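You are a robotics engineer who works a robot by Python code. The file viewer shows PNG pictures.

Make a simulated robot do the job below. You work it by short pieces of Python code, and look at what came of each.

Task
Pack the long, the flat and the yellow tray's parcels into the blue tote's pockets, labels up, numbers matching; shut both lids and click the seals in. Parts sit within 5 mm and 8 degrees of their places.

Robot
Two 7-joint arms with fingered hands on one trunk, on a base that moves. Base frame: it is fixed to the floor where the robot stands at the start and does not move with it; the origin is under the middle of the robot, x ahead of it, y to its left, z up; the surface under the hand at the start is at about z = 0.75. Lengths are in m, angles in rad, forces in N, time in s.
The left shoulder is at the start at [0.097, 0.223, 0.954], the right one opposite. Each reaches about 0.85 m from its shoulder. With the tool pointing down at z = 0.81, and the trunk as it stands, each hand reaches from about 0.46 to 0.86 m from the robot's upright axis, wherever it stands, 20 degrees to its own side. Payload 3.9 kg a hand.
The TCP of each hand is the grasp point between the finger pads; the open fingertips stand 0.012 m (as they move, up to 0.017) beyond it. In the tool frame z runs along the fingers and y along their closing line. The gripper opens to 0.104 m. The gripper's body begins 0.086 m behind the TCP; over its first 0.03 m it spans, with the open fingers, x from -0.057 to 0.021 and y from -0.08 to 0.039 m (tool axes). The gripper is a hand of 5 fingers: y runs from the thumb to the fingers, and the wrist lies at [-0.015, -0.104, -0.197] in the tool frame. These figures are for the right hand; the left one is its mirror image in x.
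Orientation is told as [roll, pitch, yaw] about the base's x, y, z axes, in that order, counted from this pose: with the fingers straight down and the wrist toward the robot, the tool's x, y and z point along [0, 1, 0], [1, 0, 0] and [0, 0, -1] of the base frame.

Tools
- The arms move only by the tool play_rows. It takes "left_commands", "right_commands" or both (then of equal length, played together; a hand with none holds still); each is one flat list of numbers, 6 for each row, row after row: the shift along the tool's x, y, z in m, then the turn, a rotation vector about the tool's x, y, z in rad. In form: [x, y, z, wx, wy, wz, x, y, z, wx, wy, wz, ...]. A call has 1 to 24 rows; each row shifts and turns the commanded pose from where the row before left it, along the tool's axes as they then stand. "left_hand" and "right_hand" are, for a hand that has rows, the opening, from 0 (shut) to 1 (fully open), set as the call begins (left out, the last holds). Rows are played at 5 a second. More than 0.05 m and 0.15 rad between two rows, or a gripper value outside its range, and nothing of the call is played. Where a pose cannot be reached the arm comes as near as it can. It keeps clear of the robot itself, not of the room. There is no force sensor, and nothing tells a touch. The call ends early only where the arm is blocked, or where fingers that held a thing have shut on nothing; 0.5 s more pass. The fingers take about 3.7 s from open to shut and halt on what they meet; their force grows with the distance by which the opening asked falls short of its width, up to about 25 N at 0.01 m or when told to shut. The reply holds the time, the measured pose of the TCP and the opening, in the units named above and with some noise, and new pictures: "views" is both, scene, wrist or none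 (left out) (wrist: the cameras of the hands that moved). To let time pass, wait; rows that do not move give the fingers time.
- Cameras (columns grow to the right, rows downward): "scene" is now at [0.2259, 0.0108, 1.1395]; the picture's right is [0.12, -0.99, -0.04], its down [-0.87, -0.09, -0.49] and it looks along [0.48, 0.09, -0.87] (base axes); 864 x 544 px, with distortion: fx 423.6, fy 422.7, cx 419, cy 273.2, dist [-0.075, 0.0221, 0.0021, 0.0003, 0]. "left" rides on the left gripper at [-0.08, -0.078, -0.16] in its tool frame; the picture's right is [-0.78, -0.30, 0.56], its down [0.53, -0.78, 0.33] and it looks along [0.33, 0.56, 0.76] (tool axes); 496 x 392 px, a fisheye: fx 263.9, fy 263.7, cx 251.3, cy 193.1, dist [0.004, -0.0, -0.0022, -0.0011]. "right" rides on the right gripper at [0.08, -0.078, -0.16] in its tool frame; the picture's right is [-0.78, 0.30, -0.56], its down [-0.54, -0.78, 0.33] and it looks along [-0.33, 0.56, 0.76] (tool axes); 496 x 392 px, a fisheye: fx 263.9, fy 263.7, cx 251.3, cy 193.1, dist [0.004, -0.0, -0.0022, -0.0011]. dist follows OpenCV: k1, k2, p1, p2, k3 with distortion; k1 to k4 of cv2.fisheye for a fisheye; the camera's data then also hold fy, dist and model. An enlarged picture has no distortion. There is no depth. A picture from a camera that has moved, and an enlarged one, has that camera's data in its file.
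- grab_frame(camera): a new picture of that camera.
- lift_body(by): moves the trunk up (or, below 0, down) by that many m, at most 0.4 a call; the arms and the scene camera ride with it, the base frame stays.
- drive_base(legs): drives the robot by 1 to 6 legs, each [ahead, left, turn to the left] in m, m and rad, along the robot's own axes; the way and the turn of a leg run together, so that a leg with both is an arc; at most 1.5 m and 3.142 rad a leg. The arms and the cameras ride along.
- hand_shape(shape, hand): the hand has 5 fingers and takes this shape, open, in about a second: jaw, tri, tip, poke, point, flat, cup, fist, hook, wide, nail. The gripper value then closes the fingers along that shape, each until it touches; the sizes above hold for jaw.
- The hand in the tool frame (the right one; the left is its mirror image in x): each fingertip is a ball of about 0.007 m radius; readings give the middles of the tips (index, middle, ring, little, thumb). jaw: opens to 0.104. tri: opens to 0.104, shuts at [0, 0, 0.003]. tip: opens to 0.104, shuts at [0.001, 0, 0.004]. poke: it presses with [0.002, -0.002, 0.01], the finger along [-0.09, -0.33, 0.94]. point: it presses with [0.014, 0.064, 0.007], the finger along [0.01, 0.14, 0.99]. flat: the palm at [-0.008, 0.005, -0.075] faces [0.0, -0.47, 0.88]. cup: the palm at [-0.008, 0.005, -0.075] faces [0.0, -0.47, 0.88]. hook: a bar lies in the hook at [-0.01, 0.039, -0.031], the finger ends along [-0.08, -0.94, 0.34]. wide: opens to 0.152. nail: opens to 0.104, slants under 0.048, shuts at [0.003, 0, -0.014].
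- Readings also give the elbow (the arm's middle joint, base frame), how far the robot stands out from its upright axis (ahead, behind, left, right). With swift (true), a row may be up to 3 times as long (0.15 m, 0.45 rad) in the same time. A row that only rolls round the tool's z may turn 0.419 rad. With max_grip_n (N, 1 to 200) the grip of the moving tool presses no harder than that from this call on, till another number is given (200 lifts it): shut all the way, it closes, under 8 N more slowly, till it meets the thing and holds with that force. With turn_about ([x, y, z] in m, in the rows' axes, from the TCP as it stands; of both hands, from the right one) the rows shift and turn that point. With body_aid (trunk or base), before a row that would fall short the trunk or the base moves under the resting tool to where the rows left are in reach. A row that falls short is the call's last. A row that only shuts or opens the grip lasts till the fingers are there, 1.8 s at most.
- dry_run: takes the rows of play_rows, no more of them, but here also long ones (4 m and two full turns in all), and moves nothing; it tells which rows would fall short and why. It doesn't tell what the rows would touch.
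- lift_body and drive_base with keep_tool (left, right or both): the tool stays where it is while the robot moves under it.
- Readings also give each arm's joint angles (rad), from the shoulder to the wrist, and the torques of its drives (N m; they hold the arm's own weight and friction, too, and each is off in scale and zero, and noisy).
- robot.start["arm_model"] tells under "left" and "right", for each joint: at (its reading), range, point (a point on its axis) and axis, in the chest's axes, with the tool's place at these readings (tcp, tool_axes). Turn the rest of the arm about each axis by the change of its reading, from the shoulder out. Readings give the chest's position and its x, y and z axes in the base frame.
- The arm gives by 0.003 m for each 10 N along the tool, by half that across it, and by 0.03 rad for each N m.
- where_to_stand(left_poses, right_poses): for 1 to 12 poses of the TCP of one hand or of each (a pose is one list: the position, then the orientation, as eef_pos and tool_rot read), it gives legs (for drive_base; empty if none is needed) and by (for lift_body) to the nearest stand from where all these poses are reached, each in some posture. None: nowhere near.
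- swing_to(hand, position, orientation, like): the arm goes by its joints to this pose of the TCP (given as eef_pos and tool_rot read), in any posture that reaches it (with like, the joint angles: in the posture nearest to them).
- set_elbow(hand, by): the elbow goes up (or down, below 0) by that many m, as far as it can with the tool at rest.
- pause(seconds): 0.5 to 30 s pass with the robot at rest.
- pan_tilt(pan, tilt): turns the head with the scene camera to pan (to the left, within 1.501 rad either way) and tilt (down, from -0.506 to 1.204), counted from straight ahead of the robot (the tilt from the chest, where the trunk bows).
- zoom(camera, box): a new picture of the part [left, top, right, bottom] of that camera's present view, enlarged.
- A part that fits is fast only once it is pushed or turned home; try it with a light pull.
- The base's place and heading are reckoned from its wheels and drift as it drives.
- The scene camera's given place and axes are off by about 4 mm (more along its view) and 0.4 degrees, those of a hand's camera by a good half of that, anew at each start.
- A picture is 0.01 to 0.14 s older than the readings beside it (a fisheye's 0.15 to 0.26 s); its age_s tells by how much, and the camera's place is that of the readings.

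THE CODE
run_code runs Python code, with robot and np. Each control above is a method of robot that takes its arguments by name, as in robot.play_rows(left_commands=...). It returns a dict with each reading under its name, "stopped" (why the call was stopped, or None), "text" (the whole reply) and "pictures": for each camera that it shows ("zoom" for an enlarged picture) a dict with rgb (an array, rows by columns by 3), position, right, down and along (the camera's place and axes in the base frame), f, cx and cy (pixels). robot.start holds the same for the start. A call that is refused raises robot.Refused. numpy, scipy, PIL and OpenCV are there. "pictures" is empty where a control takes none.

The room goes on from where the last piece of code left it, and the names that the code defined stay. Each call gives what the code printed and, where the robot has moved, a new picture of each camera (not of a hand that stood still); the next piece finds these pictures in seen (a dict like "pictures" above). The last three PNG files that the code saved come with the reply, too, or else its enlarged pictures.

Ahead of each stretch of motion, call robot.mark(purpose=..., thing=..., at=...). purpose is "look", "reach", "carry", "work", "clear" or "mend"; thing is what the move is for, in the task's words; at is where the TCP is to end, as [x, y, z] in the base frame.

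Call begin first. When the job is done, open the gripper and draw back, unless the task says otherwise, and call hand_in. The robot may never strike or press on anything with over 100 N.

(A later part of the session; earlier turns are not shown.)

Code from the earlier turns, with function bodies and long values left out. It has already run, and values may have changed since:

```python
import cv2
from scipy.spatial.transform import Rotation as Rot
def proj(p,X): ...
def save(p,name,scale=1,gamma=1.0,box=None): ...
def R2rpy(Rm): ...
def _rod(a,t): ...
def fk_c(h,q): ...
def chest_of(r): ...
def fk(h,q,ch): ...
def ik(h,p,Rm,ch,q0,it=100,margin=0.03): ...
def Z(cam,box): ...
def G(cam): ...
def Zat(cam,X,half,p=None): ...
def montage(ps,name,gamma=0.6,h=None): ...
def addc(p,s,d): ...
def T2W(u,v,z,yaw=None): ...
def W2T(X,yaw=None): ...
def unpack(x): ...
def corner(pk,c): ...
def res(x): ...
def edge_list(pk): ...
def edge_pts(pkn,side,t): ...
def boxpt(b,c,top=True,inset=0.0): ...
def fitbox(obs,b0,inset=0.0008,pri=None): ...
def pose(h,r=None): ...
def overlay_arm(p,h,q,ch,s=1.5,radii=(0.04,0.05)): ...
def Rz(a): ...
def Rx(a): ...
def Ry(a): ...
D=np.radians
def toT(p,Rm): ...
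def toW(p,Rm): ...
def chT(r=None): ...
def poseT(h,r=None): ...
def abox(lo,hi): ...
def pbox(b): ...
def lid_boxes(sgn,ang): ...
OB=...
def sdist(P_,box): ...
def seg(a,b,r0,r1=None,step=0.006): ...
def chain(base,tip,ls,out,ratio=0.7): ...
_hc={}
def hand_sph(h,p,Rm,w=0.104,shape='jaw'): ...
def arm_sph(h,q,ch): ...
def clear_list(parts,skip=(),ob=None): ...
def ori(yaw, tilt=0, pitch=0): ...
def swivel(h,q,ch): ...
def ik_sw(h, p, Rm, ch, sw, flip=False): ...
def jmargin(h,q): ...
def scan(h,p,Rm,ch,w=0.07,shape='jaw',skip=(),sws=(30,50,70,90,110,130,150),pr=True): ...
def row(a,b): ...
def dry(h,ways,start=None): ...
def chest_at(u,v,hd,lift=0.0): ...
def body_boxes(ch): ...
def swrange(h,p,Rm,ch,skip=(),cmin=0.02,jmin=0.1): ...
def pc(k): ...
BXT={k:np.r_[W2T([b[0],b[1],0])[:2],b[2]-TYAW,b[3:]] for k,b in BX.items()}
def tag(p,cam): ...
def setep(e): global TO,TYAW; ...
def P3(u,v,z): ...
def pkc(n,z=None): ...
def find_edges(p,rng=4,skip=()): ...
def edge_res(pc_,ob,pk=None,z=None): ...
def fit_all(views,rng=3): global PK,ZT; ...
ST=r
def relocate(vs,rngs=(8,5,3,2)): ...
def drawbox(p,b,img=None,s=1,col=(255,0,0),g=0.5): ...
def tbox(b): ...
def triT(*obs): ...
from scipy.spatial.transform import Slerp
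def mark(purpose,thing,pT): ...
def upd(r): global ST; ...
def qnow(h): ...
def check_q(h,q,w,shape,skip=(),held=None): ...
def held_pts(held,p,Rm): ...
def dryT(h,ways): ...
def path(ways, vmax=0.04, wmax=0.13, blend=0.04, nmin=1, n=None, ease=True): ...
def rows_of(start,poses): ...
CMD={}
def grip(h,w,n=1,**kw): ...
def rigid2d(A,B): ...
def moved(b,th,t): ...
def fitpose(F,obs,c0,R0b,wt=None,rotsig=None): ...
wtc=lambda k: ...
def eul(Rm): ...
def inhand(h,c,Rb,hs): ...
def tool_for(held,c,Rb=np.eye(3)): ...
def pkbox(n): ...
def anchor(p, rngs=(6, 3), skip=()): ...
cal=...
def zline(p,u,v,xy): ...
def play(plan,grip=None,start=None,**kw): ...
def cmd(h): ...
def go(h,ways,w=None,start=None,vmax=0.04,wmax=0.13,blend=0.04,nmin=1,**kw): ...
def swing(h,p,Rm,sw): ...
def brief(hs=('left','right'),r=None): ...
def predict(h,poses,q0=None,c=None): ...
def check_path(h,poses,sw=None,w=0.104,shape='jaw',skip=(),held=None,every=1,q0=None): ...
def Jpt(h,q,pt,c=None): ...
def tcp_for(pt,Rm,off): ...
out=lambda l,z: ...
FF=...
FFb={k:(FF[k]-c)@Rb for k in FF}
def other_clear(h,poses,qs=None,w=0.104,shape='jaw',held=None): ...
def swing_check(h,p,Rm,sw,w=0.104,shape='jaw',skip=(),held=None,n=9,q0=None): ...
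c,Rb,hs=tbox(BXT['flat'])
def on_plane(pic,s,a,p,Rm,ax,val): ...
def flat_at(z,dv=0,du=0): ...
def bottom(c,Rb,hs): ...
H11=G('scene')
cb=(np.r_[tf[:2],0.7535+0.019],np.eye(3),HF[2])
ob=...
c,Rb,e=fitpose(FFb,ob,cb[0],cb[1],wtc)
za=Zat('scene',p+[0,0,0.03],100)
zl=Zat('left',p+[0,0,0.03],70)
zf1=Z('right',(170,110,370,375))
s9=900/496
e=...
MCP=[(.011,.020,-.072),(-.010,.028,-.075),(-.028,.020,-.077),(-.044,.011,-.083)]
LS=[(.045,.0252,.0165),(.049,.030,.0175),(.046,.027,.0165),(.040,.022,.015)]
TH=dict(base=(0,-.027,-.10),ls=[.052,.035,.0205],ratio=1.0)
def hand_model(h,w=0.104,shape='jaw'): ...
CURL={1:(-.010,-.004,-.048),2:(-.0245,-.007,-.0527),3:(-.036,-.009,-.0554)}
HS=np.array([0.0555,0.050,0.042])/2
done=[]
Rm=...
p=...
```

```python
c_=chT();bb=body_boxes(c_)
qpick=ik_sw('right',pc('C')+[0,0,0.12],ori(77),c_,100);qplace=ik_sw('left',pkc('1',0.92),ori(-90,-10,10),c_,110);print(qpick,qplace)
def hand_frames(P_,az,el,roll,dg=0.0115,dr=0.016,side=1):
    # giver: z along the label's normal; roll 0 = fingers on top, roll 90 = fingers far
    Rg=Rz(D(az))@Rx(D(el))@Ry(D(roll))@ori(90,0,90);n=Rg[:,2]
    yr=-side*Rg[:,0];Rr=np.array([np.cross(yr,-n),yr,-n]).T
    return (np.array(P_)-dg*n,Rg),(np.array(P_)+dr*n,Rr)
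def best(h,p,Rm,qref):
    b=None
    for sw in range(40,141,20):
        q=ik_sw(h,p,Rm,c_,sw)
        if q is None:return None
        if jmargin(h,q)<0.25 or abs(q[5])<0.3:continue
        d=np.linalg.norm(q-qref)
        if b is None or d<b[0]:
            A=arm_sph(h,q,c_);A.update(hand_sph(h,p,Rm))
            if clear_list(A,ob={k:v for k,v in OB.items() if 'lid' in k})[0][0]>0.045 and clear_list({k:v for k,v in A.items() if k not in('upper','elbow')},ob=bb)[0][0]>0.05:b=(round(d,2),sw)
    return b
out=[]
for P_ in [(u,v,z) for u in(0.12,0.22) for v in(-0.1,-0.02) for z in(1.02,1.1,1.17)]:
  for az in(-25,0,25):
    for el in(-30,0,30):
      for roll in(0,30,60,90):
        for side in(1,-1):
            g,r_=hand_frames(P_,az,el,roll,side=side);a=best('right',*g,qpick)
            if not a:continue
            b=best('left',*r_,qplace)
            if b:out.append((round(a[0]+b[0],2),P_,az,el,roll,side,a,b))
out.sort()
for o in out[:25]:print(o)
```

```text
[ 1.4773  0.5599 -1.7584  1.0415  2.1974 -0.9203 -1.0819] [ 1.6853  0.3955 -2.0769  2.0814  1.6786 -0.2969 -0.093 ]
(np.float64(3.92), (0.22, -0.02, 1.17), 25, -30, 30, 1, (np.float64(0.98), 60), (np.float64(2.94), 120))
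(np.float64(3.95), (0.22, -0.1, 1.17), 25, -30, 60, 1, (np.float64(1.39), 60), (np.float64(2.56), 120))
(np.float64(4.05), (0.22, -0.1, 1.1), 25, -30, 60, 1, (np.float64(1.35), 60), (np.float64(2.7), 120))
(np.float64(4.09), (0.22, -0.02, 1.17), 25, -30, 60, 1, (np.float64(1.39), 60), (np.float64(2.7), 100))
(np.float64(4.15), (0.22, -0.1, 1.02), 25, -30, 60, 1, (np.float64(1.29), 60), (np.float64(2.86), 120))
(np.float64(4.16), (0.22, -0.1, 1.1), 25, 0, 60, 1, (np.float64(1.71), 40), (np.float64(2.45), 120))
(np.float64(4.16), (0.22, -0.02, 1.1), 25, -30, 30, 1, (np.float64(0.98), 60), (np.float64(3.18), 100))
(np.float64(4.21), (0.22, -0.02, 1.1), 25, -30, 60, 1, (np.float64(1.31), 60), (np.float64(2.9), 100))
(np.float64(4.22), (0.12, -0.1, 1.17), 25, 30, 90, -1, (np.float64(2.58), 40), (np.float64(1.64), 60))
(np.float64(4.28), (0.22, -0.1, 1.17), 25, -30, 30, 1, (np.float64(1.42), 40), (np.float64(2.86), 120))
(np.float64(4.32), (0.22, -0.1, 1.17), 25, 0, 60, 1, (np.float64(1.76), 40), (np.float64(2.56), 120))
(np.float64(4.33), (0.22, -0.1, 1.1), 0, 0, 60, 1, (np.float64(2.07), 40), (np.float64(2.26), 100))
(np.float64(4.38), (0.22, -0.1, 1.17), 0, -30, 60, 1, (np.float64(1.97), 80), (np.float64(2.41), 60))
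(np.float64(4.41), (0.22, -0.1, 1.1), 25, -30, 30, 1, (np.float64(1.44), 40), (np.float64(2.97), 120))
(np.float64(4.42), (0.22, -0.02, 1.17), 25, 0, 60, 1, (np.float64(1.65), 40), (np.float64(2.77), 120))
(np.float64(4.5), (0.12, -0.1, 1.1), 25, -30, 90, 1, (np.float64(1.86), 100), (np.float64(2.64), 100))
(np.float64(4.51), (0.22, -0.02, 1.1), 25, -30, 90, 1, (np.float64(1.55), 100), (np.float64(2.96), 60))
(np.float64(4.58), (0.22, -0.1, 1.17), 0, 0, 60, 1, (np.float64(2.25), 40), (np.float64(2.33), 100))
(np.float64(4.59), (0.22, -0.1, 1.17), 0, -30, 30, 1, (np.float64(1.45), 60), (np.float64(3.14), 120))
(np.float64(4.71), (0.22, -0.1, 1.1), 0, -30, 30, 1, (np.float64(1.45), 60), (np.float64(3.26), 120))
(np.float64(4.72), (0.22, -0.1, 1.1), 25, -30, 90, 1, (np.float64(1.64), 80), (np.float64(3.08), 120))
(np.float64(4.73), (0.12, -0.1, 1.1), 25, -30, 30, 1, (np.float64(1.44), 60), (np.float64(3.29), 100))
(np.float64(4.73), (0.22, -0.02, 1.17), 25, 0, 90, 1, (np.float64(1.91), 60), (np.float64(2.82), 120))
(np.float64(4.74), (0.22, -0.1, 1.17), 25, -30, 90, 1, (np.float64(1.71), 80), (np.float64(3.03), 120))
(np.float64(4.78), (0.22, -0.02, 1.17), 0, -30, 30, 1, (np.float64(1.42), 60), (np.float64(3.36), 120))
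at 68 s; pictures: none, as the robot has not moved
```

```python
def sim(h,start,ways,q0,w=0.056,shape='tri',held=None,skip=(),**kw):
    pl=path([start]+ways,**kw);qs=predict(h,pl,q0);c=chT();bb=body_boxes(c)
    cl=min(check_q(h,q,w,shape,skip,held)[0] for q in qs)
    ca=min(clear_list(arm_sph(h,q,c))[0][0] for q in qs)
    bd=min(clear_list({**hand_sph(h,p,Rm,w,shape),'f':arm_sph(h,q,c)['fore']},ob=bb)[0][0] for q,(p,Rm) in zip(qs,pl))
    err=max(np.linalg.norm(fk(h,q,c)[0]-p) for q,(p,Rm) in zip(qs,pl))
    print('   %s n%d sw %.0f->%.0f jmin %.2f dq %.2f arm %.3f body %.3f err %.3f'%(h,len(pl),swivel(h,q0,c),swivel(h,qs[-1],c),min(jmargin(h,q) for q in qs),np.abs(np.diff([q0]+qs,axis=0)).max(),ca,bd,err),cl,np.round(qs[-1],2))
    return qs[-1]
gC=(pc('C')+[0,0,0.0115],ori(77.4,2))
qr=sim('right',cmd('right'),[(np.array([0.12,-0.02,0.95]),ori(80)),(np.array([0.29,-0.13,0.92]),gC[1]),(gC[0]+[0,0,0.06],gC[1]),gC],qnow('right'),0.066,skip=['pC'])
lp=(pkc('1',0.80),ori(-90,-10,10))
for P_,az,el,roll,side in [((0.15,-0.08,1.12),10,0,90,-1),((0.15,-0.08,1.14),20,20,90,-1),((0.2,-0.08,1.1),10,-10,55,1),((0.2,-0.03,1.12),10,-20,10,1),((0.17,-0.03,1.14),0,0,0,1),((0.17,-0.03,1.12),0,-10,30,1)]:
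    print(P_,az,el,roll,side);g,r_=hand_frames(P_,az,el,roll,side=side);n=g[1][:,2]
    q1=sim('right',gC,[(gC[0]+[0,0,0.1],gC[1]),(np.array([0.27,-0.12,1.0]),Slerp([0,1],Rot.from_matrix([gC[1],g[1]]))(0.3).as_matrix()),g],qr,skip=['pC','pD','pB'])
    q2=sim('left',poseT('left'),[(r_[0]+0.07*n,r_[1]),r_],qnow('left'))
    q3=sim('left',r_,[(r_[0]+0.06*n,r_[1]),(lp[0]+[0,0.02,0.14],lp[1]),lp],q2)
```

```text
right n15 sw 107->103 jmin 0.23 dq 0.39 arm 0.062 body 0.055 err 0.000 (-0.0005, 'thumb', 'pD') [ 1.28  0.4  -1.78  0.71  2.35 -0.91 -1.36]
(0.15, -0.08, 1.12) 10 0 90 -1
   right n19 sw 103->82 jmin 0.00 dq 0.11 arm 0.071 body 0.241 err 0.000 (0.0223, 'cam', 'Rlid_far') [ 0.98  1.07 -1.17  2.04  2.86 -0.14 -0.04]
   left n17 sw 84->24 jmin 0.12 dq 0.68 arm -0.053 body 0.132 err 0.000 (-0.0532, 'fore', 'Llid_top') [ 0.46  0.24 -0.45  1.66  2.53 -0.86 -1.62]
   left n17 sw 24->70 jmin 0.30 dq 0.18 arm -0.050 body 0.100 err 0.000 (-0.0504, 'fore', 'Llid_top') [ 0.88  0.48 -1.53  1.86  1.33 -0.74 -0.38]
(0.15, -0.08, 1.14) 20 20 90 -1
   right n20 sw 103->62 jmin 0.00 dq 0.11 arm 0.059 body 0.241 err 0.000 (0.0226, 'cam', 'Rlid_far') [ 0.61  0.81 -0.76  1.85  2.86 -0.48  0.01]
   left n15 sw 84->92 jmin 0.12 dq 0.19 arm 0.117 body 0.123 err 0.000 (0.1168, 'fore', 'Llid_far') [ 1.43  0.81 -1.68  1.98  1.21  0.46  0.18]
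   left n15 sw 92->122 jmin 0.17 dq 0.15 arm 0.058 body 0.100 err 0.000 (-0.009, 'little', 'plong') [ 1.56  0.21 -2.37  1.86  0.7   0.02  0.77]
(0.2, -0.08, 1.1) 10 -10 55 1
   right n16 sw 103->66 jmin 0.00 dq 0.15 arm 0.071 body 0.266 err 0.000 (0.0223, 'cam', 'Rlid_far') [ 0.79  0.81 -0.87  1.68  2.86 -0.52 -0.75]
   left n20 sw 84->84 jmin 0.13 dq 0.44 arm 0.127 body 0.155 err 0.000 (0.096, 'palm', 'Llid_far') [ 1.33  0.75 -1.47  1.96  1.02 -0.38  2.87]
   left n27 sw 84->69 jmin 0.18 dq 0.52 arm -0.021 body 0.100 err 0.000 (-0.021, 'fore', 'Llid_top') [ 0.87  0.48 -1.51  1.86  1.32 -0.75 -0.39]
(0.2, -0.03, 1.12) 10 -20 10 1
   right n14 sw 103->61 jmin 0.00 dq 0.15 arm 0.072 body 0.262 err 0.000 (0.0226, 'cam', 'Rlid_far') [ 1.    0.58 -0.95  1.36  2.86 -0.98 -1.42]
   left n19 sw 84->61 jmin 0.18 dq 0.21 arm 0.014 body 0.153 err 0.000 (0.014, 'fore', 'Llid_top') [ 0.69  0.72 -0.96  1.98  2.5   0.2   0.34]
   left n24 sw 61->56 jmin 0.39 dq 0.18 arm -0.049 body 0.100 err 0.000 (-0.0487, 'fore', 'Llid_top') [ 0.67  0.44 -1.28  1.86  1.24 -0.93 -0.46]
(0.17, -0.03, 1.14) 0 0 0 1
   right n17 sw 103->41 jmin 0.00 dq 0.16 arm 0.017 body 0.201 err 0.000 (0.0173, 'fore', 'Rlid_top') [ 0.64  0.43 -0.59  1.53  2.86 -0.95 -1.7 ]
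   left n16 sw 84->90 jmin 0.18 dq 0.21 arm 0.115 body 0.153 err 0.000 (0.1153, 'fore', 'Llid_top') [ 1.36  0.95 -1.57  2.06  2.38  0.18  0.57]
   left n21 sw 90->65 jmin 0.40 dq 0.35 arm -0.030 body 0.100 err 0.000 (-0.0304, 'fore', 'Llid_top') [ 0.8   0.47 -1.44  1.86  1.3  -0.81 -0.41]
(0.17, -0.03, 1.12) 0 -10 30 1
   right n15 sw 103->55 jmin 0.00 dq 0.17 arm 0.049 body 0.225 err 0.000 (0.0226, 'cam', 'Rlid_far') [ 0.64  0.66 -0.74  1.81  2.86 -0.45 -1.26]
   left n18 sw 84->96 jmin 0.19 dq 0.21 arm 0.104 body 0.155 err 0.000 (0.0853, 'palm', 'Llid_far') [ 1.52  0.93 -1.76  2.03  2.32  0.07  1.21]
   left n24 sw 96->67 jmin 0.41 dq 0.35 arm -0.027 body 0.100 err 0.000 (-0.0269, 'fore', 'Llid_top') [ 0.83  0.47 -1.47  1.86  1.31 -0.79 -0.4 ]
at 68 s; pictures: none, as the robot has not moved
```

```python
def ik_near(h,p,Rm,sw,qref,c=None):
    c=c or chT();s=[ik_sw(h,np.array(p,float),Rm,c,sw,f) for f in(False,True)]
    if s[0] is None:return None
    return min(s,key=lambda q:np.linalg.norm(q-qref)+(10 if jmargin(h,q)<0 else 0))
def best(h,p,Rm,qref):
    b=None
    for sw in range(60,131,10):
        q=ik_near(h,p,Rm,sw,qref,c_)
        if q is None:return None
        if jmargin(h,q)<0.3 or abs(q[5])<0.4:continue
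        d=np.linalg.norm(q-qref)
        if b is None or d<b[0]:
            A=arm_sph(h,q,c_);A.update(hand_sph(h,p,Rm))
            if clear_list(A,ob={k:v for k,v in OB.items() if 'lid' in k})[0][0]>0.05 and clear_list({k:v for k,v in A.items() if k not in('upper','elbow')},ob=bb)[0][0]>0.05:b=(round(float(d),2),sw,np.round(q,2))
    return b
qplace=ik_sw('left',pkc('1',0.90),ori(-90,-15,8),c_,112);print(qplace)
out=[];eye=cal(H11)['position'];print(eye)
for P_ in [(u,v,z) for u in(0.1,0.2) for v in(-0.1,-0.03) for z in(1.06,1.13)]:
  for az in(0,15,30):
    for el in(-20,0,20):
      for roll,side in[(0,1),(20,1),(70,-1),(90,-1),(110,-1)]:
            g,r_=hand_frames(P_,az,el,roll,side=side);a=best('right',*g,qpick)
            if not a:continue
            b=best('left',*r_,qplace)
            v=np.array(P_)-eye;v/=np.linalg.norm(v)
            if b:out.append((round(a[0]+b[0],2),P_,az,el,roll,side,'view %.2f'%(v@g[1][:,2]),a,b))
out.sort(key=lambda o:o[0])
for o in out[:16]:print(*o)
```

```text
[ 1.6654  0.3482 -2.1173  1.9892  2.0176 -0.313  -0.3876]
[-0.2136 -0.0433  1.4029]
3.18 (0.2, -0.03, 1.13) 30 20 110 -1 view -0.56 (2.06, 60, array([ 0.92,  0.61, -0.91,  1.47,  2.54, -0.81,  0.62])) (1.12, 100, array([ 1.56,  0.86, -1.88,  2.05,  1.97,  0.63, -0.22]))
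3.39 (0.2, -0.1, 1.13) 30 0 90 -1 view -0.51 (1.84, 60, array([ 0.91,  0.74, -0.79,  1.49,  2.46, -0.93,  0.27])) (1.55, 100, array([ 1.4 ,  0.56, -1.9 ,  1.73,  1.47,  1.04, -0.17]))
3.49 (0.2, -0.1, 1.13) 30 0 110 -1 view -0.51 (2.01, 70, array([ 1.12,  0.83, -1.02,  1.51,  2.42, -0.94,  0.65])) (1.48, 90, array([ 1.25,  0.57, -1.73,  1.84,  1.69,  0.97, -0.17]))
3.65 (0.1, -0.1, 1.13) 30 0 90 -1 view -0.49 (2.09, 70, array([ 0.76,  0.99, -0.8 ,  1.92,  2.56, -0.69,  0.25])) (1.56, 100, array([ 1.39,  0.64, -1.99,  2.09,  1.56,  1.11, -0.49]))
3.67 (0.2, -0.1, 1.13) 15 20 110 -1 view -0.49 (2.39, 60, array([ 0.68,  0.8 , -0.69,  1.73,  2.42, -0.59,  0.73])) (1.28, 100, array([ 1.56,  0.67, -1.85,  1.82,  1.53,  0.54,  0.28]))
3.67 (0.2, -0.03, 1.13) 30 0 110 -1 view -0.39 (2.03, 70, array([ 1.17,  0.7 , -1.1 ,  1.53,  2.34, -0.8 ,  0.74])) (1.64, 110, array([ 1.54,  0.69, -2.11,  1.89,  1.72,  1.2 ,  0.02]))
3.78 (0.1, -0.1, 1.13) 30 0 110 -1 view -0.49 (2.2, 80, array([ 1.09,  1.09, -1.13,  1.94,  2.5 , -0.69,  0.67])) (1.58, 90, array([ 1.23,  0.64, -1.85,  2.17,  1.75,  1.11, -0.46]))
3.93 (0.2, -0.1, 1.13) 30 -20 110 -1 view -0.29 (1.85, 90, array([ 1.63,  0.89, -1.58,  1.58,  2.45, -0.82,  0.61])) (2.08, 110, array([ 1.4 ,  0.29, -2.13,  1.56,  1.73,  1.63,  0.05]))
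3.93 (0.2, -0.03, 1.13) 15 20 110 -1 view -0.37 (2.36, 60, array([ 0.79,  0.69, -0.86,  1.74,  2.32, -0.43,  0.8 ])) (1.57, 110, array([ 1.73,  0.8 , -2.09,  1.83,  1.37,  0.69,  0.52]))
3.94 (0.2, -0.1, 1.13) 15 0 110 -1 view -0.32 (2.23, 80, array([ 1.18,  1.  , -1.2 ,  1.79,  2.37, -0.51,  0.82])) (1.71, 110, array([ 1.53,  0.51, -2.07,  1.67,  1.55,  1.12,  0.32]))
3.98 (0.1, -0.1, 1.13) 15 20 110 -1 view -0.53 (2.89, 60, array([ 0.34,  0.9 , -0.46,  2.11,  2.22, -0.49,  0.9 ])) (1.09, 90, array([ 1.36,  0.82, -1.67,  2.2 ,  1.89,  0.46, -0.28]))
4.04 (0.1, -0.1, 1.13) 30 -20 90 -1 view -0.24 (1.97, 80, array([ 1.21,  1.1 , -1.16,  1.98,  2.36, -0.67,  0.39])) (2.07, 110, array([ 1.4 ,  0.38, -2.19,  1.82,  1.45,  1.66, -0.43]))
4.07 (0.1, -0.1, 1.13) 15 0 70 -1 view -0.32 (2.29, 60, array([ 0.38,  0.89, -0.48,  2.07,  2.51, -0.45, -0.12])) (1.78, 110, array([ 1.56,  0.6 , -2.09,  1.83,  1.1 ,  1.15, -0.11]))
4.46 (0.1, -0.1, 1.13) 15 0 90 -1 view -0.32 (2.8, 60, array([ 0.4 ,  0.93, -0.43,  2.15,  1.98, -0.5 ,  0.74])) (1.66, 100, array([ 1.39,  0.66, -1.93,  1.92,  1.24,  1.03, -0.  ]))
4.58 (0.1, -0.1, 1.13) 15 0 110 -1 view -0.32 (3.02, 70, array([ 0.65,  1.09, -0.66,  2.18,  1.88, -0.55,  1.25])) (1.56, 100, array([ 1.39,  0.66, -1.97,  2.04,  1.54,  1.04,  0.01]))
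4.9 (0.2, -0.1, 1.13) 0 0 0 1 view -0.11 (3.26, 110, array([ 1.47,  0.73, -1.98,  1.37,  0.91,  1.41,  0.76])) (1.64, 110, array([ 1.74,  0.63, -2.06,  1.91,  2.19,  0.5 ,  0.99]))
at 68 s; pictures: none, as the robot has not moved
```

```python
gC=(pc('C')+[0,0,0.0115],ori(77.4,2))
ways=[(np.array([0.12,-0.02,0.95]),ori(80)),(np.array([0.295,-0.135,0.925]),gC[1]),(gC[0]+[0,0,0.075],gC[1]),(gC[0]+[0,0,0.04],gC[1])]
check_path('right',path([cmd('right')]+ways),None,0.07,'tri',every=2)
mark("reach","small parcel in the yellow tray",gC[0])
r=go('right',ways,w=0.066);brief('right')
H12=G('scene');za=Zat('scene',pc('C')+[0,0,0.02],75,H12);zf1=Z('right',(150,130,370,370))
def drawall(p,ks,s):
    img=None
    for k in ks:img=drawbox(p,OB[k],img,s=s)
    return img
def drawhand(p,h,img,s,pose_=None,col=(0,255,255)):
    P_,Rm=pose_ or poseT(h);pc_=cal(p)
    for i in(0,1,4):
        X=P_+Rm@np.array(ST[h+'_fingertips'][i]);q=(proj(pc_,X)[0]+0.5)*s-0.5;rad=0.0073*pc_['f']*s/((X-pc_['position'])@pc_['along'])
        cv2.circle(img,tuple(np.round(q*16).astype(int).tolist()),int(rad*16),col,1,cv2.LINE_AA,4)
    return img
save(drawhand(za,'right',drawall(za,['pB','pC','pD','p3'],1.5),1.5),'a.png');save(drawhand(zf1,'right',drawall(zf1,['pB','pC','pD','p3'],2),2),'b.png')
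```

```text
0 [-0.035  0.035  0.923] sw 109 j0.29 (0.0674, 'middle', 'plong') (0.1561, 'fore', 'Rlid_top')  body 0.055
2 [0.035 0.01  0.935] sw 122 j0.37 (0.0662, 'thumb', 'plong') (0.1653, 'fore', 'Rlid_top')  body 0.122
4 [ 0.109 -0.017  0.947] sw 124 j0.33 (0.0788, 'index', 'plong') (0.1408, 'fore', 'Rlid_far')  body 0.192
6 [ 0.177 -0.058  0.942] sw 113 j0.50 (0.0658, 'thumb', 'Rlid_far') (0.1208, 'fore', 'Rlid_far')  body 0.259
8 [ 0.244 -0.101  0.932] sw 108 j0.62 (0.0675, 'thumb', 'Rlid_far') (0.1289, 'fore', 'Rlid_far')  body 0.282
10 [ 0.295 -0.149  0.904] sw 104 j0.57 (0.096, 'middle', 'pB') (0.1337, 'fore', 'Rlid_far')  body 0.281
12 [ 0.299 -0.178  0.839] sw 104 j0.54 (0.0341, 'thumb', 'pD') (0.0948, 'fore', 'Rlid_far')  body 0.276
13 [ 0.299 -0.179  0.827] sw 104 j0.53 (0.0225, 'thumb', 'pD') (0.0874, 'fore', 'Rlid_far')  body 0.273
right err mm [ 0.4  1.1 -0.2] deg [-0.26 -0.11 -0.04]
["right joints allow a turn about the tool's z of: [0.524, -0.349]"]
right T [ 0.2995 -0.1775  0.8268] rpy [ 1.8  0.2 77.4] w 0.0654 tri sw 101 q [ 1.356  0.473 -1.759  0.869  2.258 -0.909 -1.222] 
   tips [[0.0089, 0.04, 0.0037], [-0.0093, 0.0403, 0.0041], [-0.025, -0.0065, -0.0548], [-0.0367, -0.0076, -0.0617], [0.0001, -0.0407, 0.0025]] tq [18.95, 1.28, 5.52, -0.11, 0.43, 0.39, 0.07]
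t 72.0 chestT [-0.3119 -0.0491  1.2034]
at 72 s; pictures: scene, right, a.png, b.png
```

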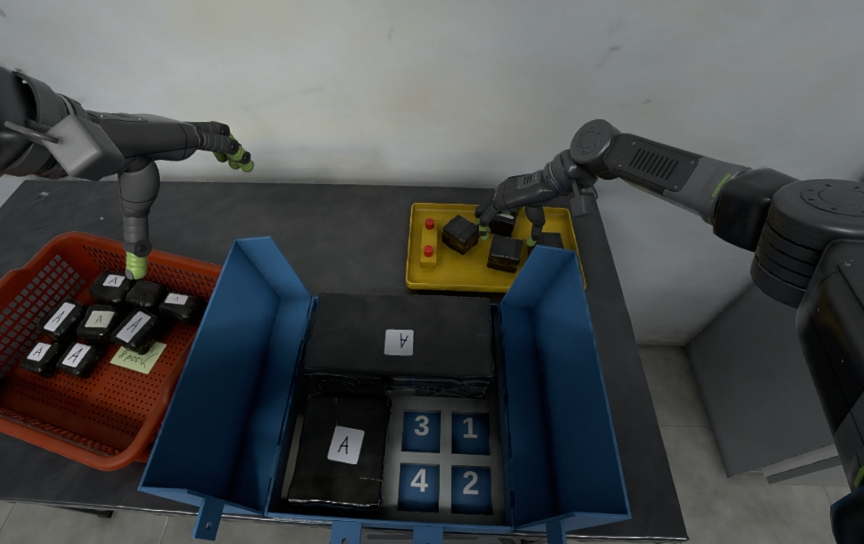

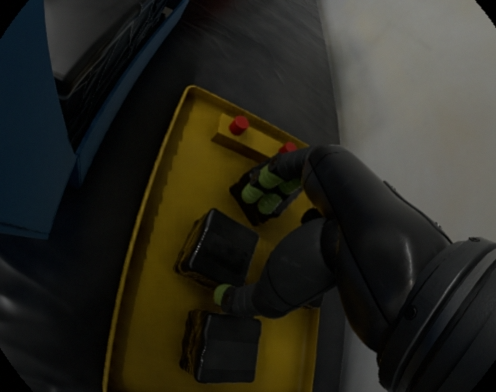

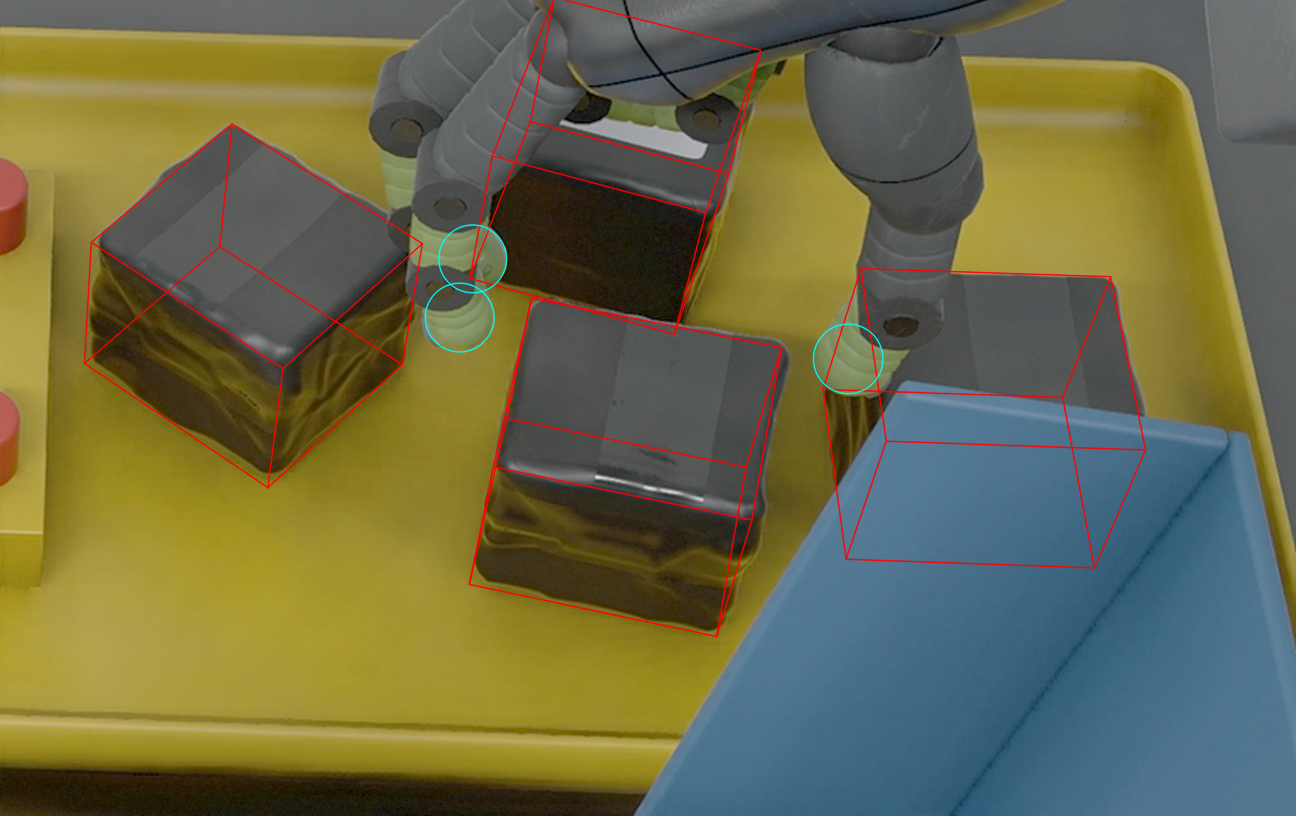

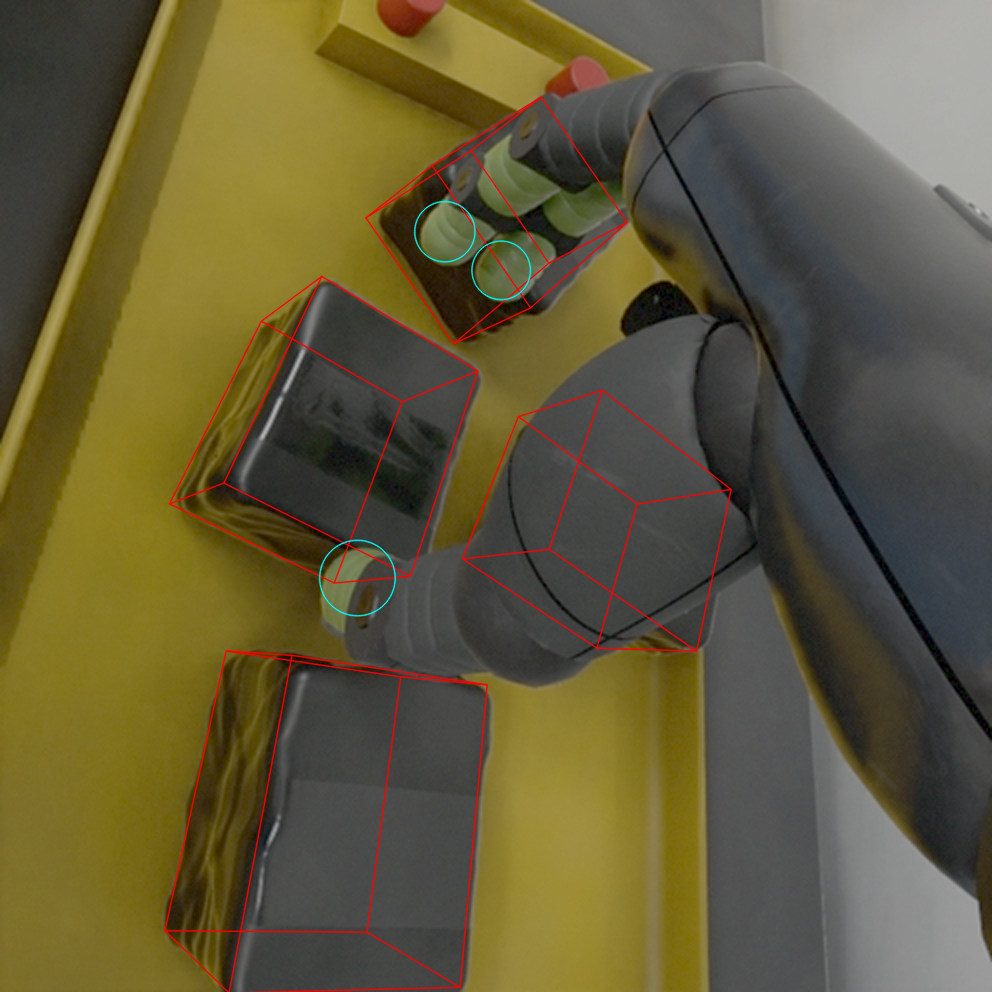

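```python
p,Rm=poseT('right')
for k,a,x in [('mPIP',(405,131),0.000),('mDIP',(412,232),-0.001),('iPIP',(449,208),0.017),('iDIP',(441,290),0.016),('tIP',(901,325),0.009),('tMCP',(925,190),0),('rPIP',(583,103),-0.018),('rDIP',(705,118),-0.017)]:print(k,on_plane(za,1.5,a,p,Rm,0,x))
for k,a,b in [('iPIP',(449,208),(527,131)),('iDIP',(441,290),(464,181)),('tIP',(901,325),(365,604))]:
    X,e=triT((za,1.5,*a),(zf1,2,*b));print(k,(X-p)@Rm,e)
for i in(0,1):print([np.round(x,4) for x in chain(MCP[i],(0,.04,.0037),LS[i],(0,1,.3),.65)])
for y in(.0407,.0593):print([np.round(x,4) for x in chain(TH['base'],(0,-y,.002),TH['ls'],(0,-1,0),TH['ratio'])])
for k in 'BCD3':OB['p'+k]=(OB['p'+k][0]+[0.0005,-0.0012,0],)+OB['p'+k][1:]
```

```text
mPIP [ 0.      0.0579 -0.0378]
mDIP [-0.001   0.0533 -0.0086]
iPIP [ 0.017   0.0455 -0.0354]
iDIP [ 0.016   0.0444 -0.0106]
tIP [ 0.009  -0.048  -0.0191]
tMCP [ 0.     -0.0455 -0.0482]
rPIP [-0.018   0.0239 -0.0378]
rDIP [-0.017  -0.0009 -0.0408]
iPIP [ 0.0161  0.0456 -0.0347] [0.00015809799686533242, 0.00015809799686522012]
iDIP [ 0.0151  0.0446 -0.0102] [0.00037158643713769044, 0.0003715864371375852]
tIP [ 0.006  -0.0483 -0.0161] [7.440435887052238e-05, 7.440435887060535e-05]
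[array([ 0.011,  0.02 , -0.072]), array([ 0.0066,  0.0468, -0.0361]), array([ 0.0027,  0.0467, -0.0112]), array([0.    , 0.04  , 0.0037])]
[array([-0.01 ,  0.028, -0.075]), array([-0.0062,  0.0589, -0.0373]), array([-0.0021,  0.0525, -0.0083]), array([-0.    ,  0.04  ,  0.0037])]
[array([ 0.   , -0.027, -0.1  ]), array([ 0.    , -0.0472, -0.0521]), array([ 0.    , -0.0479, -0.0172]), array([ 0.    , -0.0407,  0.002 ])]
[array([ 0.   , -0.027, -0.1  ]), array([ 0.    , -0.0468, -0.052 ]), array([ 0.    , -0.0562, -0.0183]), array([ 0.    , -0.0593,  0.002 ])]
at 72 s; pictures: none, as the robot has not moved
```

```python
Rg=ori(77.4,2)
for dy in(0,0.002,0.003):
    p=pc('C')+[0,0,0.0115]+dy*Rg[:,1];print(dy,clear_list(hand_sph('right',p,Rg,0.0655,'tri'))[:4])
pg=pc('C')+[0,0,0.0115]+0.0012*Rg[:,1]
r=go('right',[(pg+[0,0,0.022],Rg),(pg,Rg)],vmax=0.015,blend=0.005)
r=grip('right',0.044,max_grip_n=14);brief('right')
za=Zat('scene',pc('C')+[0,0,0.02],75);zf1=Z('right',(150,130,370,370))
save(drawhand(za,'right',drawall(za,['pB','pC','pD','p3'],1.5),1.5),'a.png');save(drawhand(zf1,'right',drawall(zf1,['pB','pC','pD','p3'],2),2),'b.png')
```

```text
0 [(-0.0003, 'thumb', 'pD'), (0.004, 'middle', 'pB'), (0.0047, 'index', 'pC'), (0.0186, 'cam', 'Rlid_far')]
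0.002 [(0.001, 'thumb', 'pD'), (0.0025, 'middle', 'pB'), (0.003, 'thumb', 'pC'), (0.0188, 'cam', 'Rlid_far')]
0.003 [(0.0016, 'thumb', 'pD'), (0.0017, 'middle', 'pB'), (0.002, 'thumb', 'pC'), (0.019, 'cam', 'Rlid_far')]
right err mm [-0.1  0.3  0.7] deg [-0.23 -0.   -0.04]
["right joints allow a turn about the tool's z of: [0.524, -0.175]"]
right T [ 0.2999 -0.1785  0.7878] rpy [ 1.8  0.3 77.4] w 0.0527 tri sw 99 q [ 1.267  0.417 -1.714  0.744  2.258 -0.913 -1.311] 
   tips [[0.0088, 0.0351, 0.0039], [-0.008, 0.0343, 0.0031], [-0.0244, -0.0071, -0.0611], [-0.0357, -0.0063, -0.0664], [0.0003, -0.0337, 0.0031]] tq [18.48, 0.81, 5.14, 0.41, 0.56, 0.14, 0.08]
t 74.5 chestT [-0.3119 -0.049   1.2034]
at 75 s; pictures: scene, right, a.png, b.png
```

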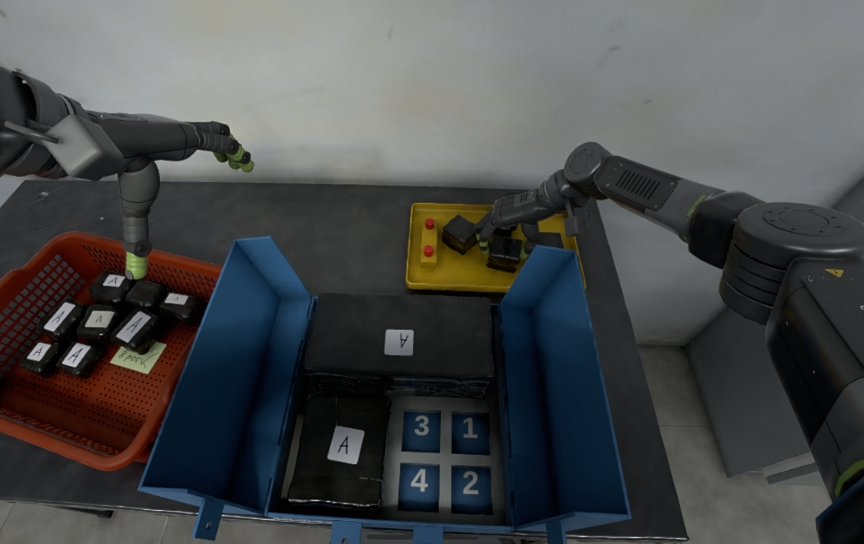

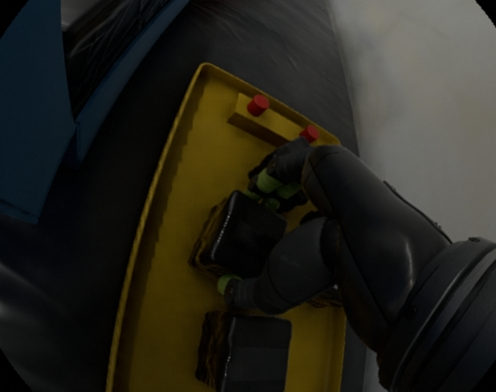

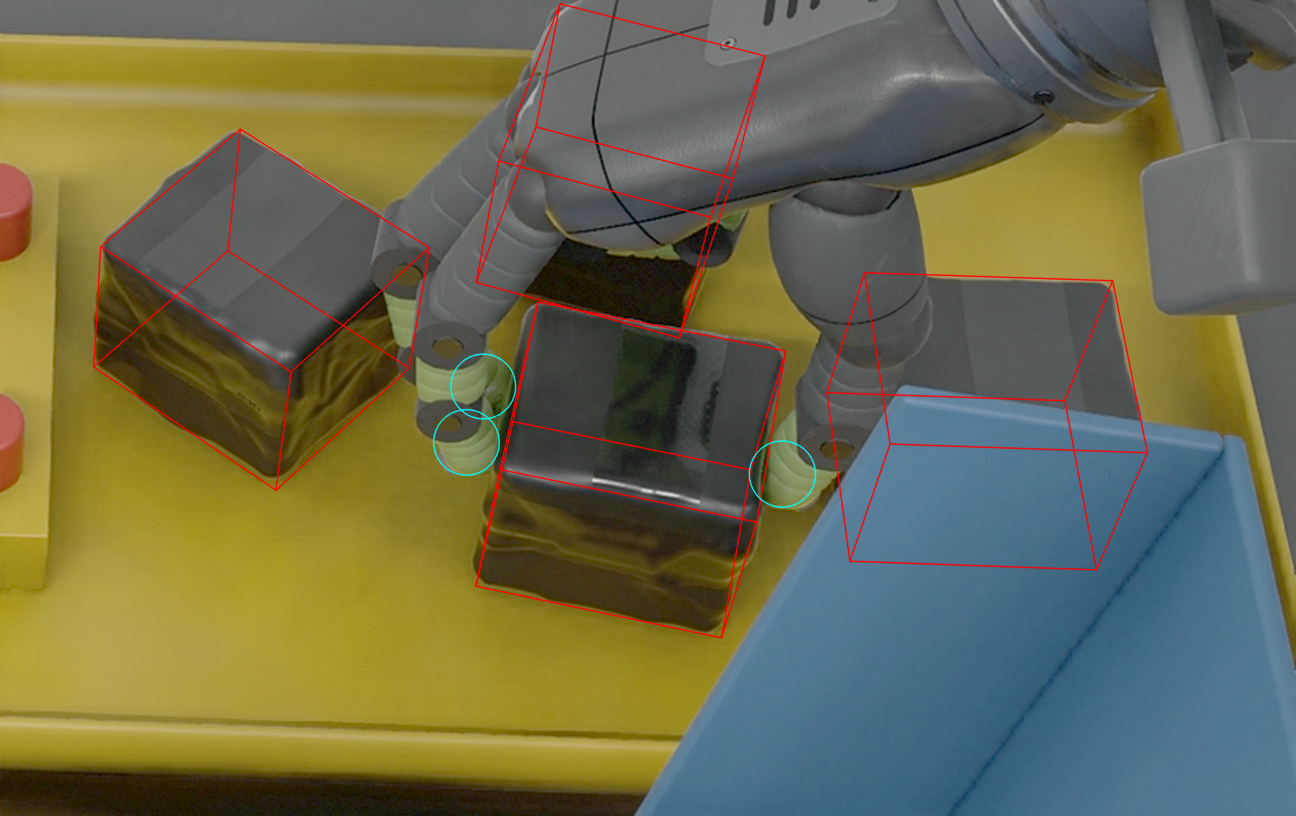

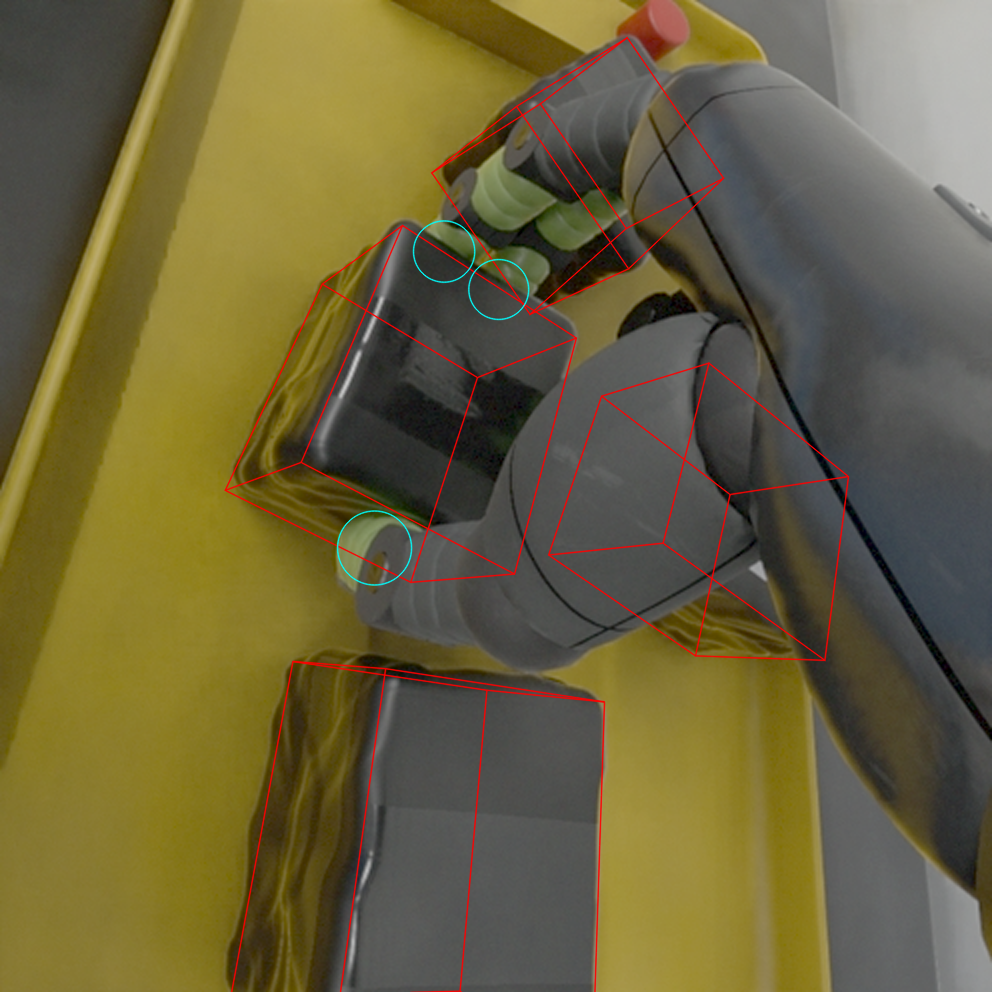

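```python
def swing_check(h,p,Rm,sw,w=0.104,shape='jaw',skip=(),held=None,n=9,q0=None,full=False):
    c=chT();q0=qnow(h) if q0 is None else q0;q1=ik_near(h,p,Rm,sw,q0);bb=body_boxes(c)
    qs=[q0+t*(q1-q0) for t in np.linspace(0,1,n if full else 21)];ps=[fk(h,q,c)[:2] for q in qs];oc=other_clear(h,ps,qs,w,shape,held)
    cl=[check_q(h,q,w,shape,skip,held)[0] for q in qs];bd=[clear_list({**hand_sph(h,p_,R_,w,shape),'f':arm_sph(h,q,c)['fore']},ob=bb)[0][0] for q,(p_,R_) in zip(qs,ps)]
    print(h,'goal q',np.round(q1,2),'margin %.2f'%jmargin(h,q1),min(cl),'at',cl.index(min(cl)),'body %.3f other %.3f'%(min(bd),min(oc)))
    if full:
        for a,(p_,R_),b,o in zip(cl,ps,bd,oc):print('  ',a,np.round(p_,3),np.round(R_[:,2],2),'body %.3f other %.3f'%(b,o))
    return q1
def swing(h,p,Rm,sw):
    q1=ik_near(h,p,Rm,sw,qnow(h));pw,Rw=toW(np.array(p,float),Rm)
    r=upd(robot.swing_to(hand=h,position=[float(x) for x in pw],orientation=[float(x) for x in R2rpy(Rw)],like=[float(x) for x in q1]));CMD[h]=(np.array(p,float),Rm)
    if r['stopped']:print('STOPPED',r['stopped']);CMD.pop(h)
    pp,RR=poseT(h);print(h,'swing err mm',np.round((pp-p)*1000,1),'dq',np.round(qnow(h)-q1,2));return r
pb_=OB.pop('pC');HR=inhand('right',pb_[0]+0.001*Rg[:,1],pb_[1]@Rx(np.pi),HS);print(HR)
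PH=np.array([0.18,-0.07,1.13]);gH,rH=hand_frames(PH,22,5,105,side=-1);nH=gH[1][:,2]
up=[(pg+[0.004,0,0.06],Rg),(pg+[0.0,0.02,0.15],Rg)]
q1=sim('right',cmd('right'),up,qnow('right'),held=HR,skip=['trayfloor'])
swing_check('right',*gH,72,0.053,'tri',held=HR,q0=q1,full=True)
swing_check('left',rH[0]+0.07*nH,rH[1],100,0.104,'tri',full=True)
```

```text
(array([-0.0004, -0.0003,  0.0123]), array([[ 0.0009, -0.9995, -0.032 ],
       [ 1.    ,  0.0007,  0.006 ],
       [-0.006 , -0.032 ,  0.9995]]), array([0.0278, 0.025 , 0.021 ]))
   right n6 sw 99->100 jmin 0.60 dq 0.08 arm 0.070 body 0.265 err 0.000 (0.0096, 'thumb', 'pD') [ 1.56  0.53 -1.76  1.04  2.22 -1.   -1.01]
right goal q [ 1.01  0.88 -1.03  1.75  2.43 -0.58  0.65] margin 0.43 (0.0698, 'thumb', 'Rlid_far') at 3 body 0.280 other 0.188
   (0.1062, 'held', 'Rlid_far') [ 0.3   -0.159  0.937] [-0.03  0.01 -1.  ] body 0.284 other 0.316
   (0.0822, 'held', 'Rlid_far') [ 0.276 -0.129  0.941] [-0.16  0.17 -0.97] body 0.287 other 0.302
   (0.0728, 'thumb', 'Rlid_far') [ 0.255 -0.105  0.954] [-0.28  0.33 -0.9 ] body 0.290 other 0.279
   (0.0698, 'thumb', 'Rlid_far') [ 0.238 -0.086  0.975] [-0.36  0.49 -0.79] body 0.291 other 0.253
   (0.0797, 'thumb', 'Rlid_far') [ 0.223 -0.073  1.001] [-0.42  0.64 -0.65] body 0.292 other 0.221
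   (0.0967, 'thumb', 'Rlid_far') [ 0.211 -0.067  1.031] [-0.45  0.75 -0.48] body 0.291 other 0.198
   (0.0986, 'palm', 'Rlid_far') [ 0.201 -0.066  1.063] [-0.45  0.84 -0.29] body 0.289 other 0.188
   (0.1024, 'palm', 'Rlid_far') [ 0.193 -0.071  1.096] [-0.42  0.9  -0.1 ] body 0.285 other 0.191
   (0.1105, 'palm', 'Rlid_far') [ 0.184 -0.081  1.129] [-0.37  0.92  0.09] body 0.280 other 0.201
left goal q [ 1.41  0.93 -1.86  1.99  1.36  0.88  0.21] margin 0.52 (0.0475, 'fore', 'Llid_top') at 8 body 0.146 other 0.254
   (0.129, 'middle', 'Llid_far') [0.067 0.194 1.1  ] [ 0.01  0.   -1.  ] body 0.146 other 0.316
   (0.1349, 'thumb', 'Llid_top') [0.091 0.145 1.094] [ 0.06 -0.16 -0.99] body 0.154 other 0.316
   (0.1477, 'thumb', 'Llid_far') [0.109 0.101 1.094] [ 0.11 -0.33 -0.94] body 0.161 other 0.312
   (0.149, 'thumb', 'Llid_far') [0.124 0.064 1.098] [ 0.15 -0.49 -0.86] body 0.168 other 0.285
   (0.161, 'thumb', 'Llid_far') [0.135 0.035 1.106] [ 0.19 -0.63 -0.75] body 0.174 other 0.272
   (0.1455, 'fore', 'Llid_top') [0.143 0.015 1.115] [ 0.24 -0.76 -0.61] body 0.179 other 0.271
   (0.1124, 'fore', 'Llid_top') [0.148 0.004 1.124] [ 0.28 -0.85 -0.45] body 0.181 other 0.266
   (0.0793, 'fore', 'Llid_top') [0.15  0.002 1.132] [ 0.33 -0.9  -0.27] body 0.181 other 0.256
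   (0.0475, 'fore', 'Llid_top') [0.148 0.009 1.138] [ 0.37 -0.92 -0.09] body 0.178 other 0.254
at 75 s; pictures: none, as the robot has not moved
```

```python
PH=np.array([0.18,-0.07,1.15]);gH,rH=hand_frames(PH,22,5,105,side=-1);nH=gH[1][:,2]
mark("carry","small parcel (to the left hand, to turn it label up)",gH[0])
r=go('right',up,vmax=0.035,blend=0.02)
r=swing('right',*gH,72)
mark("reach","small parcel (take it from the label side)",rH[0])
upd(robot.hand_shape(shape='tri',hand='left'))
swing_check('left',rH[0]+0.07*nH,rH[1],100,0.104,'tri')
r=swing('left',rH[0]+0.07*nH,rH[1],100);brief()
def heldT(h,H_): p,Rm=poseT(h);return (p+Rm@H_[0],Rm@H_[1],H_[2])
cb=heldT('right',HR)
za=Zat('scene',cb[0],110);zf1=Z('right',(150,130,370,370));zl=Zat('left',cb[0],65)
save(drawhand(za,'left',drawhand(za,'right',drawbox(za,cb,s=1.5),1.5),1.5),'a.png');save(np.hstack([drawbox(zf1,cb,s=2),drawhand(zl,'right',drawbox(zl,cb,s=2),2)]),'b.png')
```

```text
right err mm [-1.8 -0.9  0.1] deg [ 0.13  0.33 -0.04]
["right joints allow a turn about the tool's z of: [0.698, -0.524]"]
right swing err mm [-0.8 -0.3  0. ] dq [ 0.27  0.06 -0.37 -0.    0.41  0.09 -0.32]
left goal q [ 1.45  0.95 -1.86  2.02  1.4   0.86  0.21] margin 0.50 (0.0663, 'fore', 'Llid_top') at 20 body 0.147 other 0.052
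Traceback (most recent call last):
  File "code78", line 9, in <module>
    r=swing('left',rH[0]+0.07*nH,rH[1],100);brief()
  File "code77", line 12, in swing
    r=upd(robot.swing_to(hand=h,position=[float(x) for x in pw],orientation=[float(x) for x in R2rpy(Rw)],like=[float(x) for x in q1]));CMD[h]=(np.array(p,float),Rm)
          ~~~~~~~~~~~~~~^^^^^^^^^^^^^^^^^^^^^^^^^^^^^^^^^^^^^^^^^^^^^^^^^^^^^^^^^^^^^^^^^^^^^^^^^^^^^^^^^^^^^^^^^^^^^^^^^^^^^^^^^^^^^^
Refused: it found no way there; nothing moved
at 80 s; pictures: scene, right, left
```

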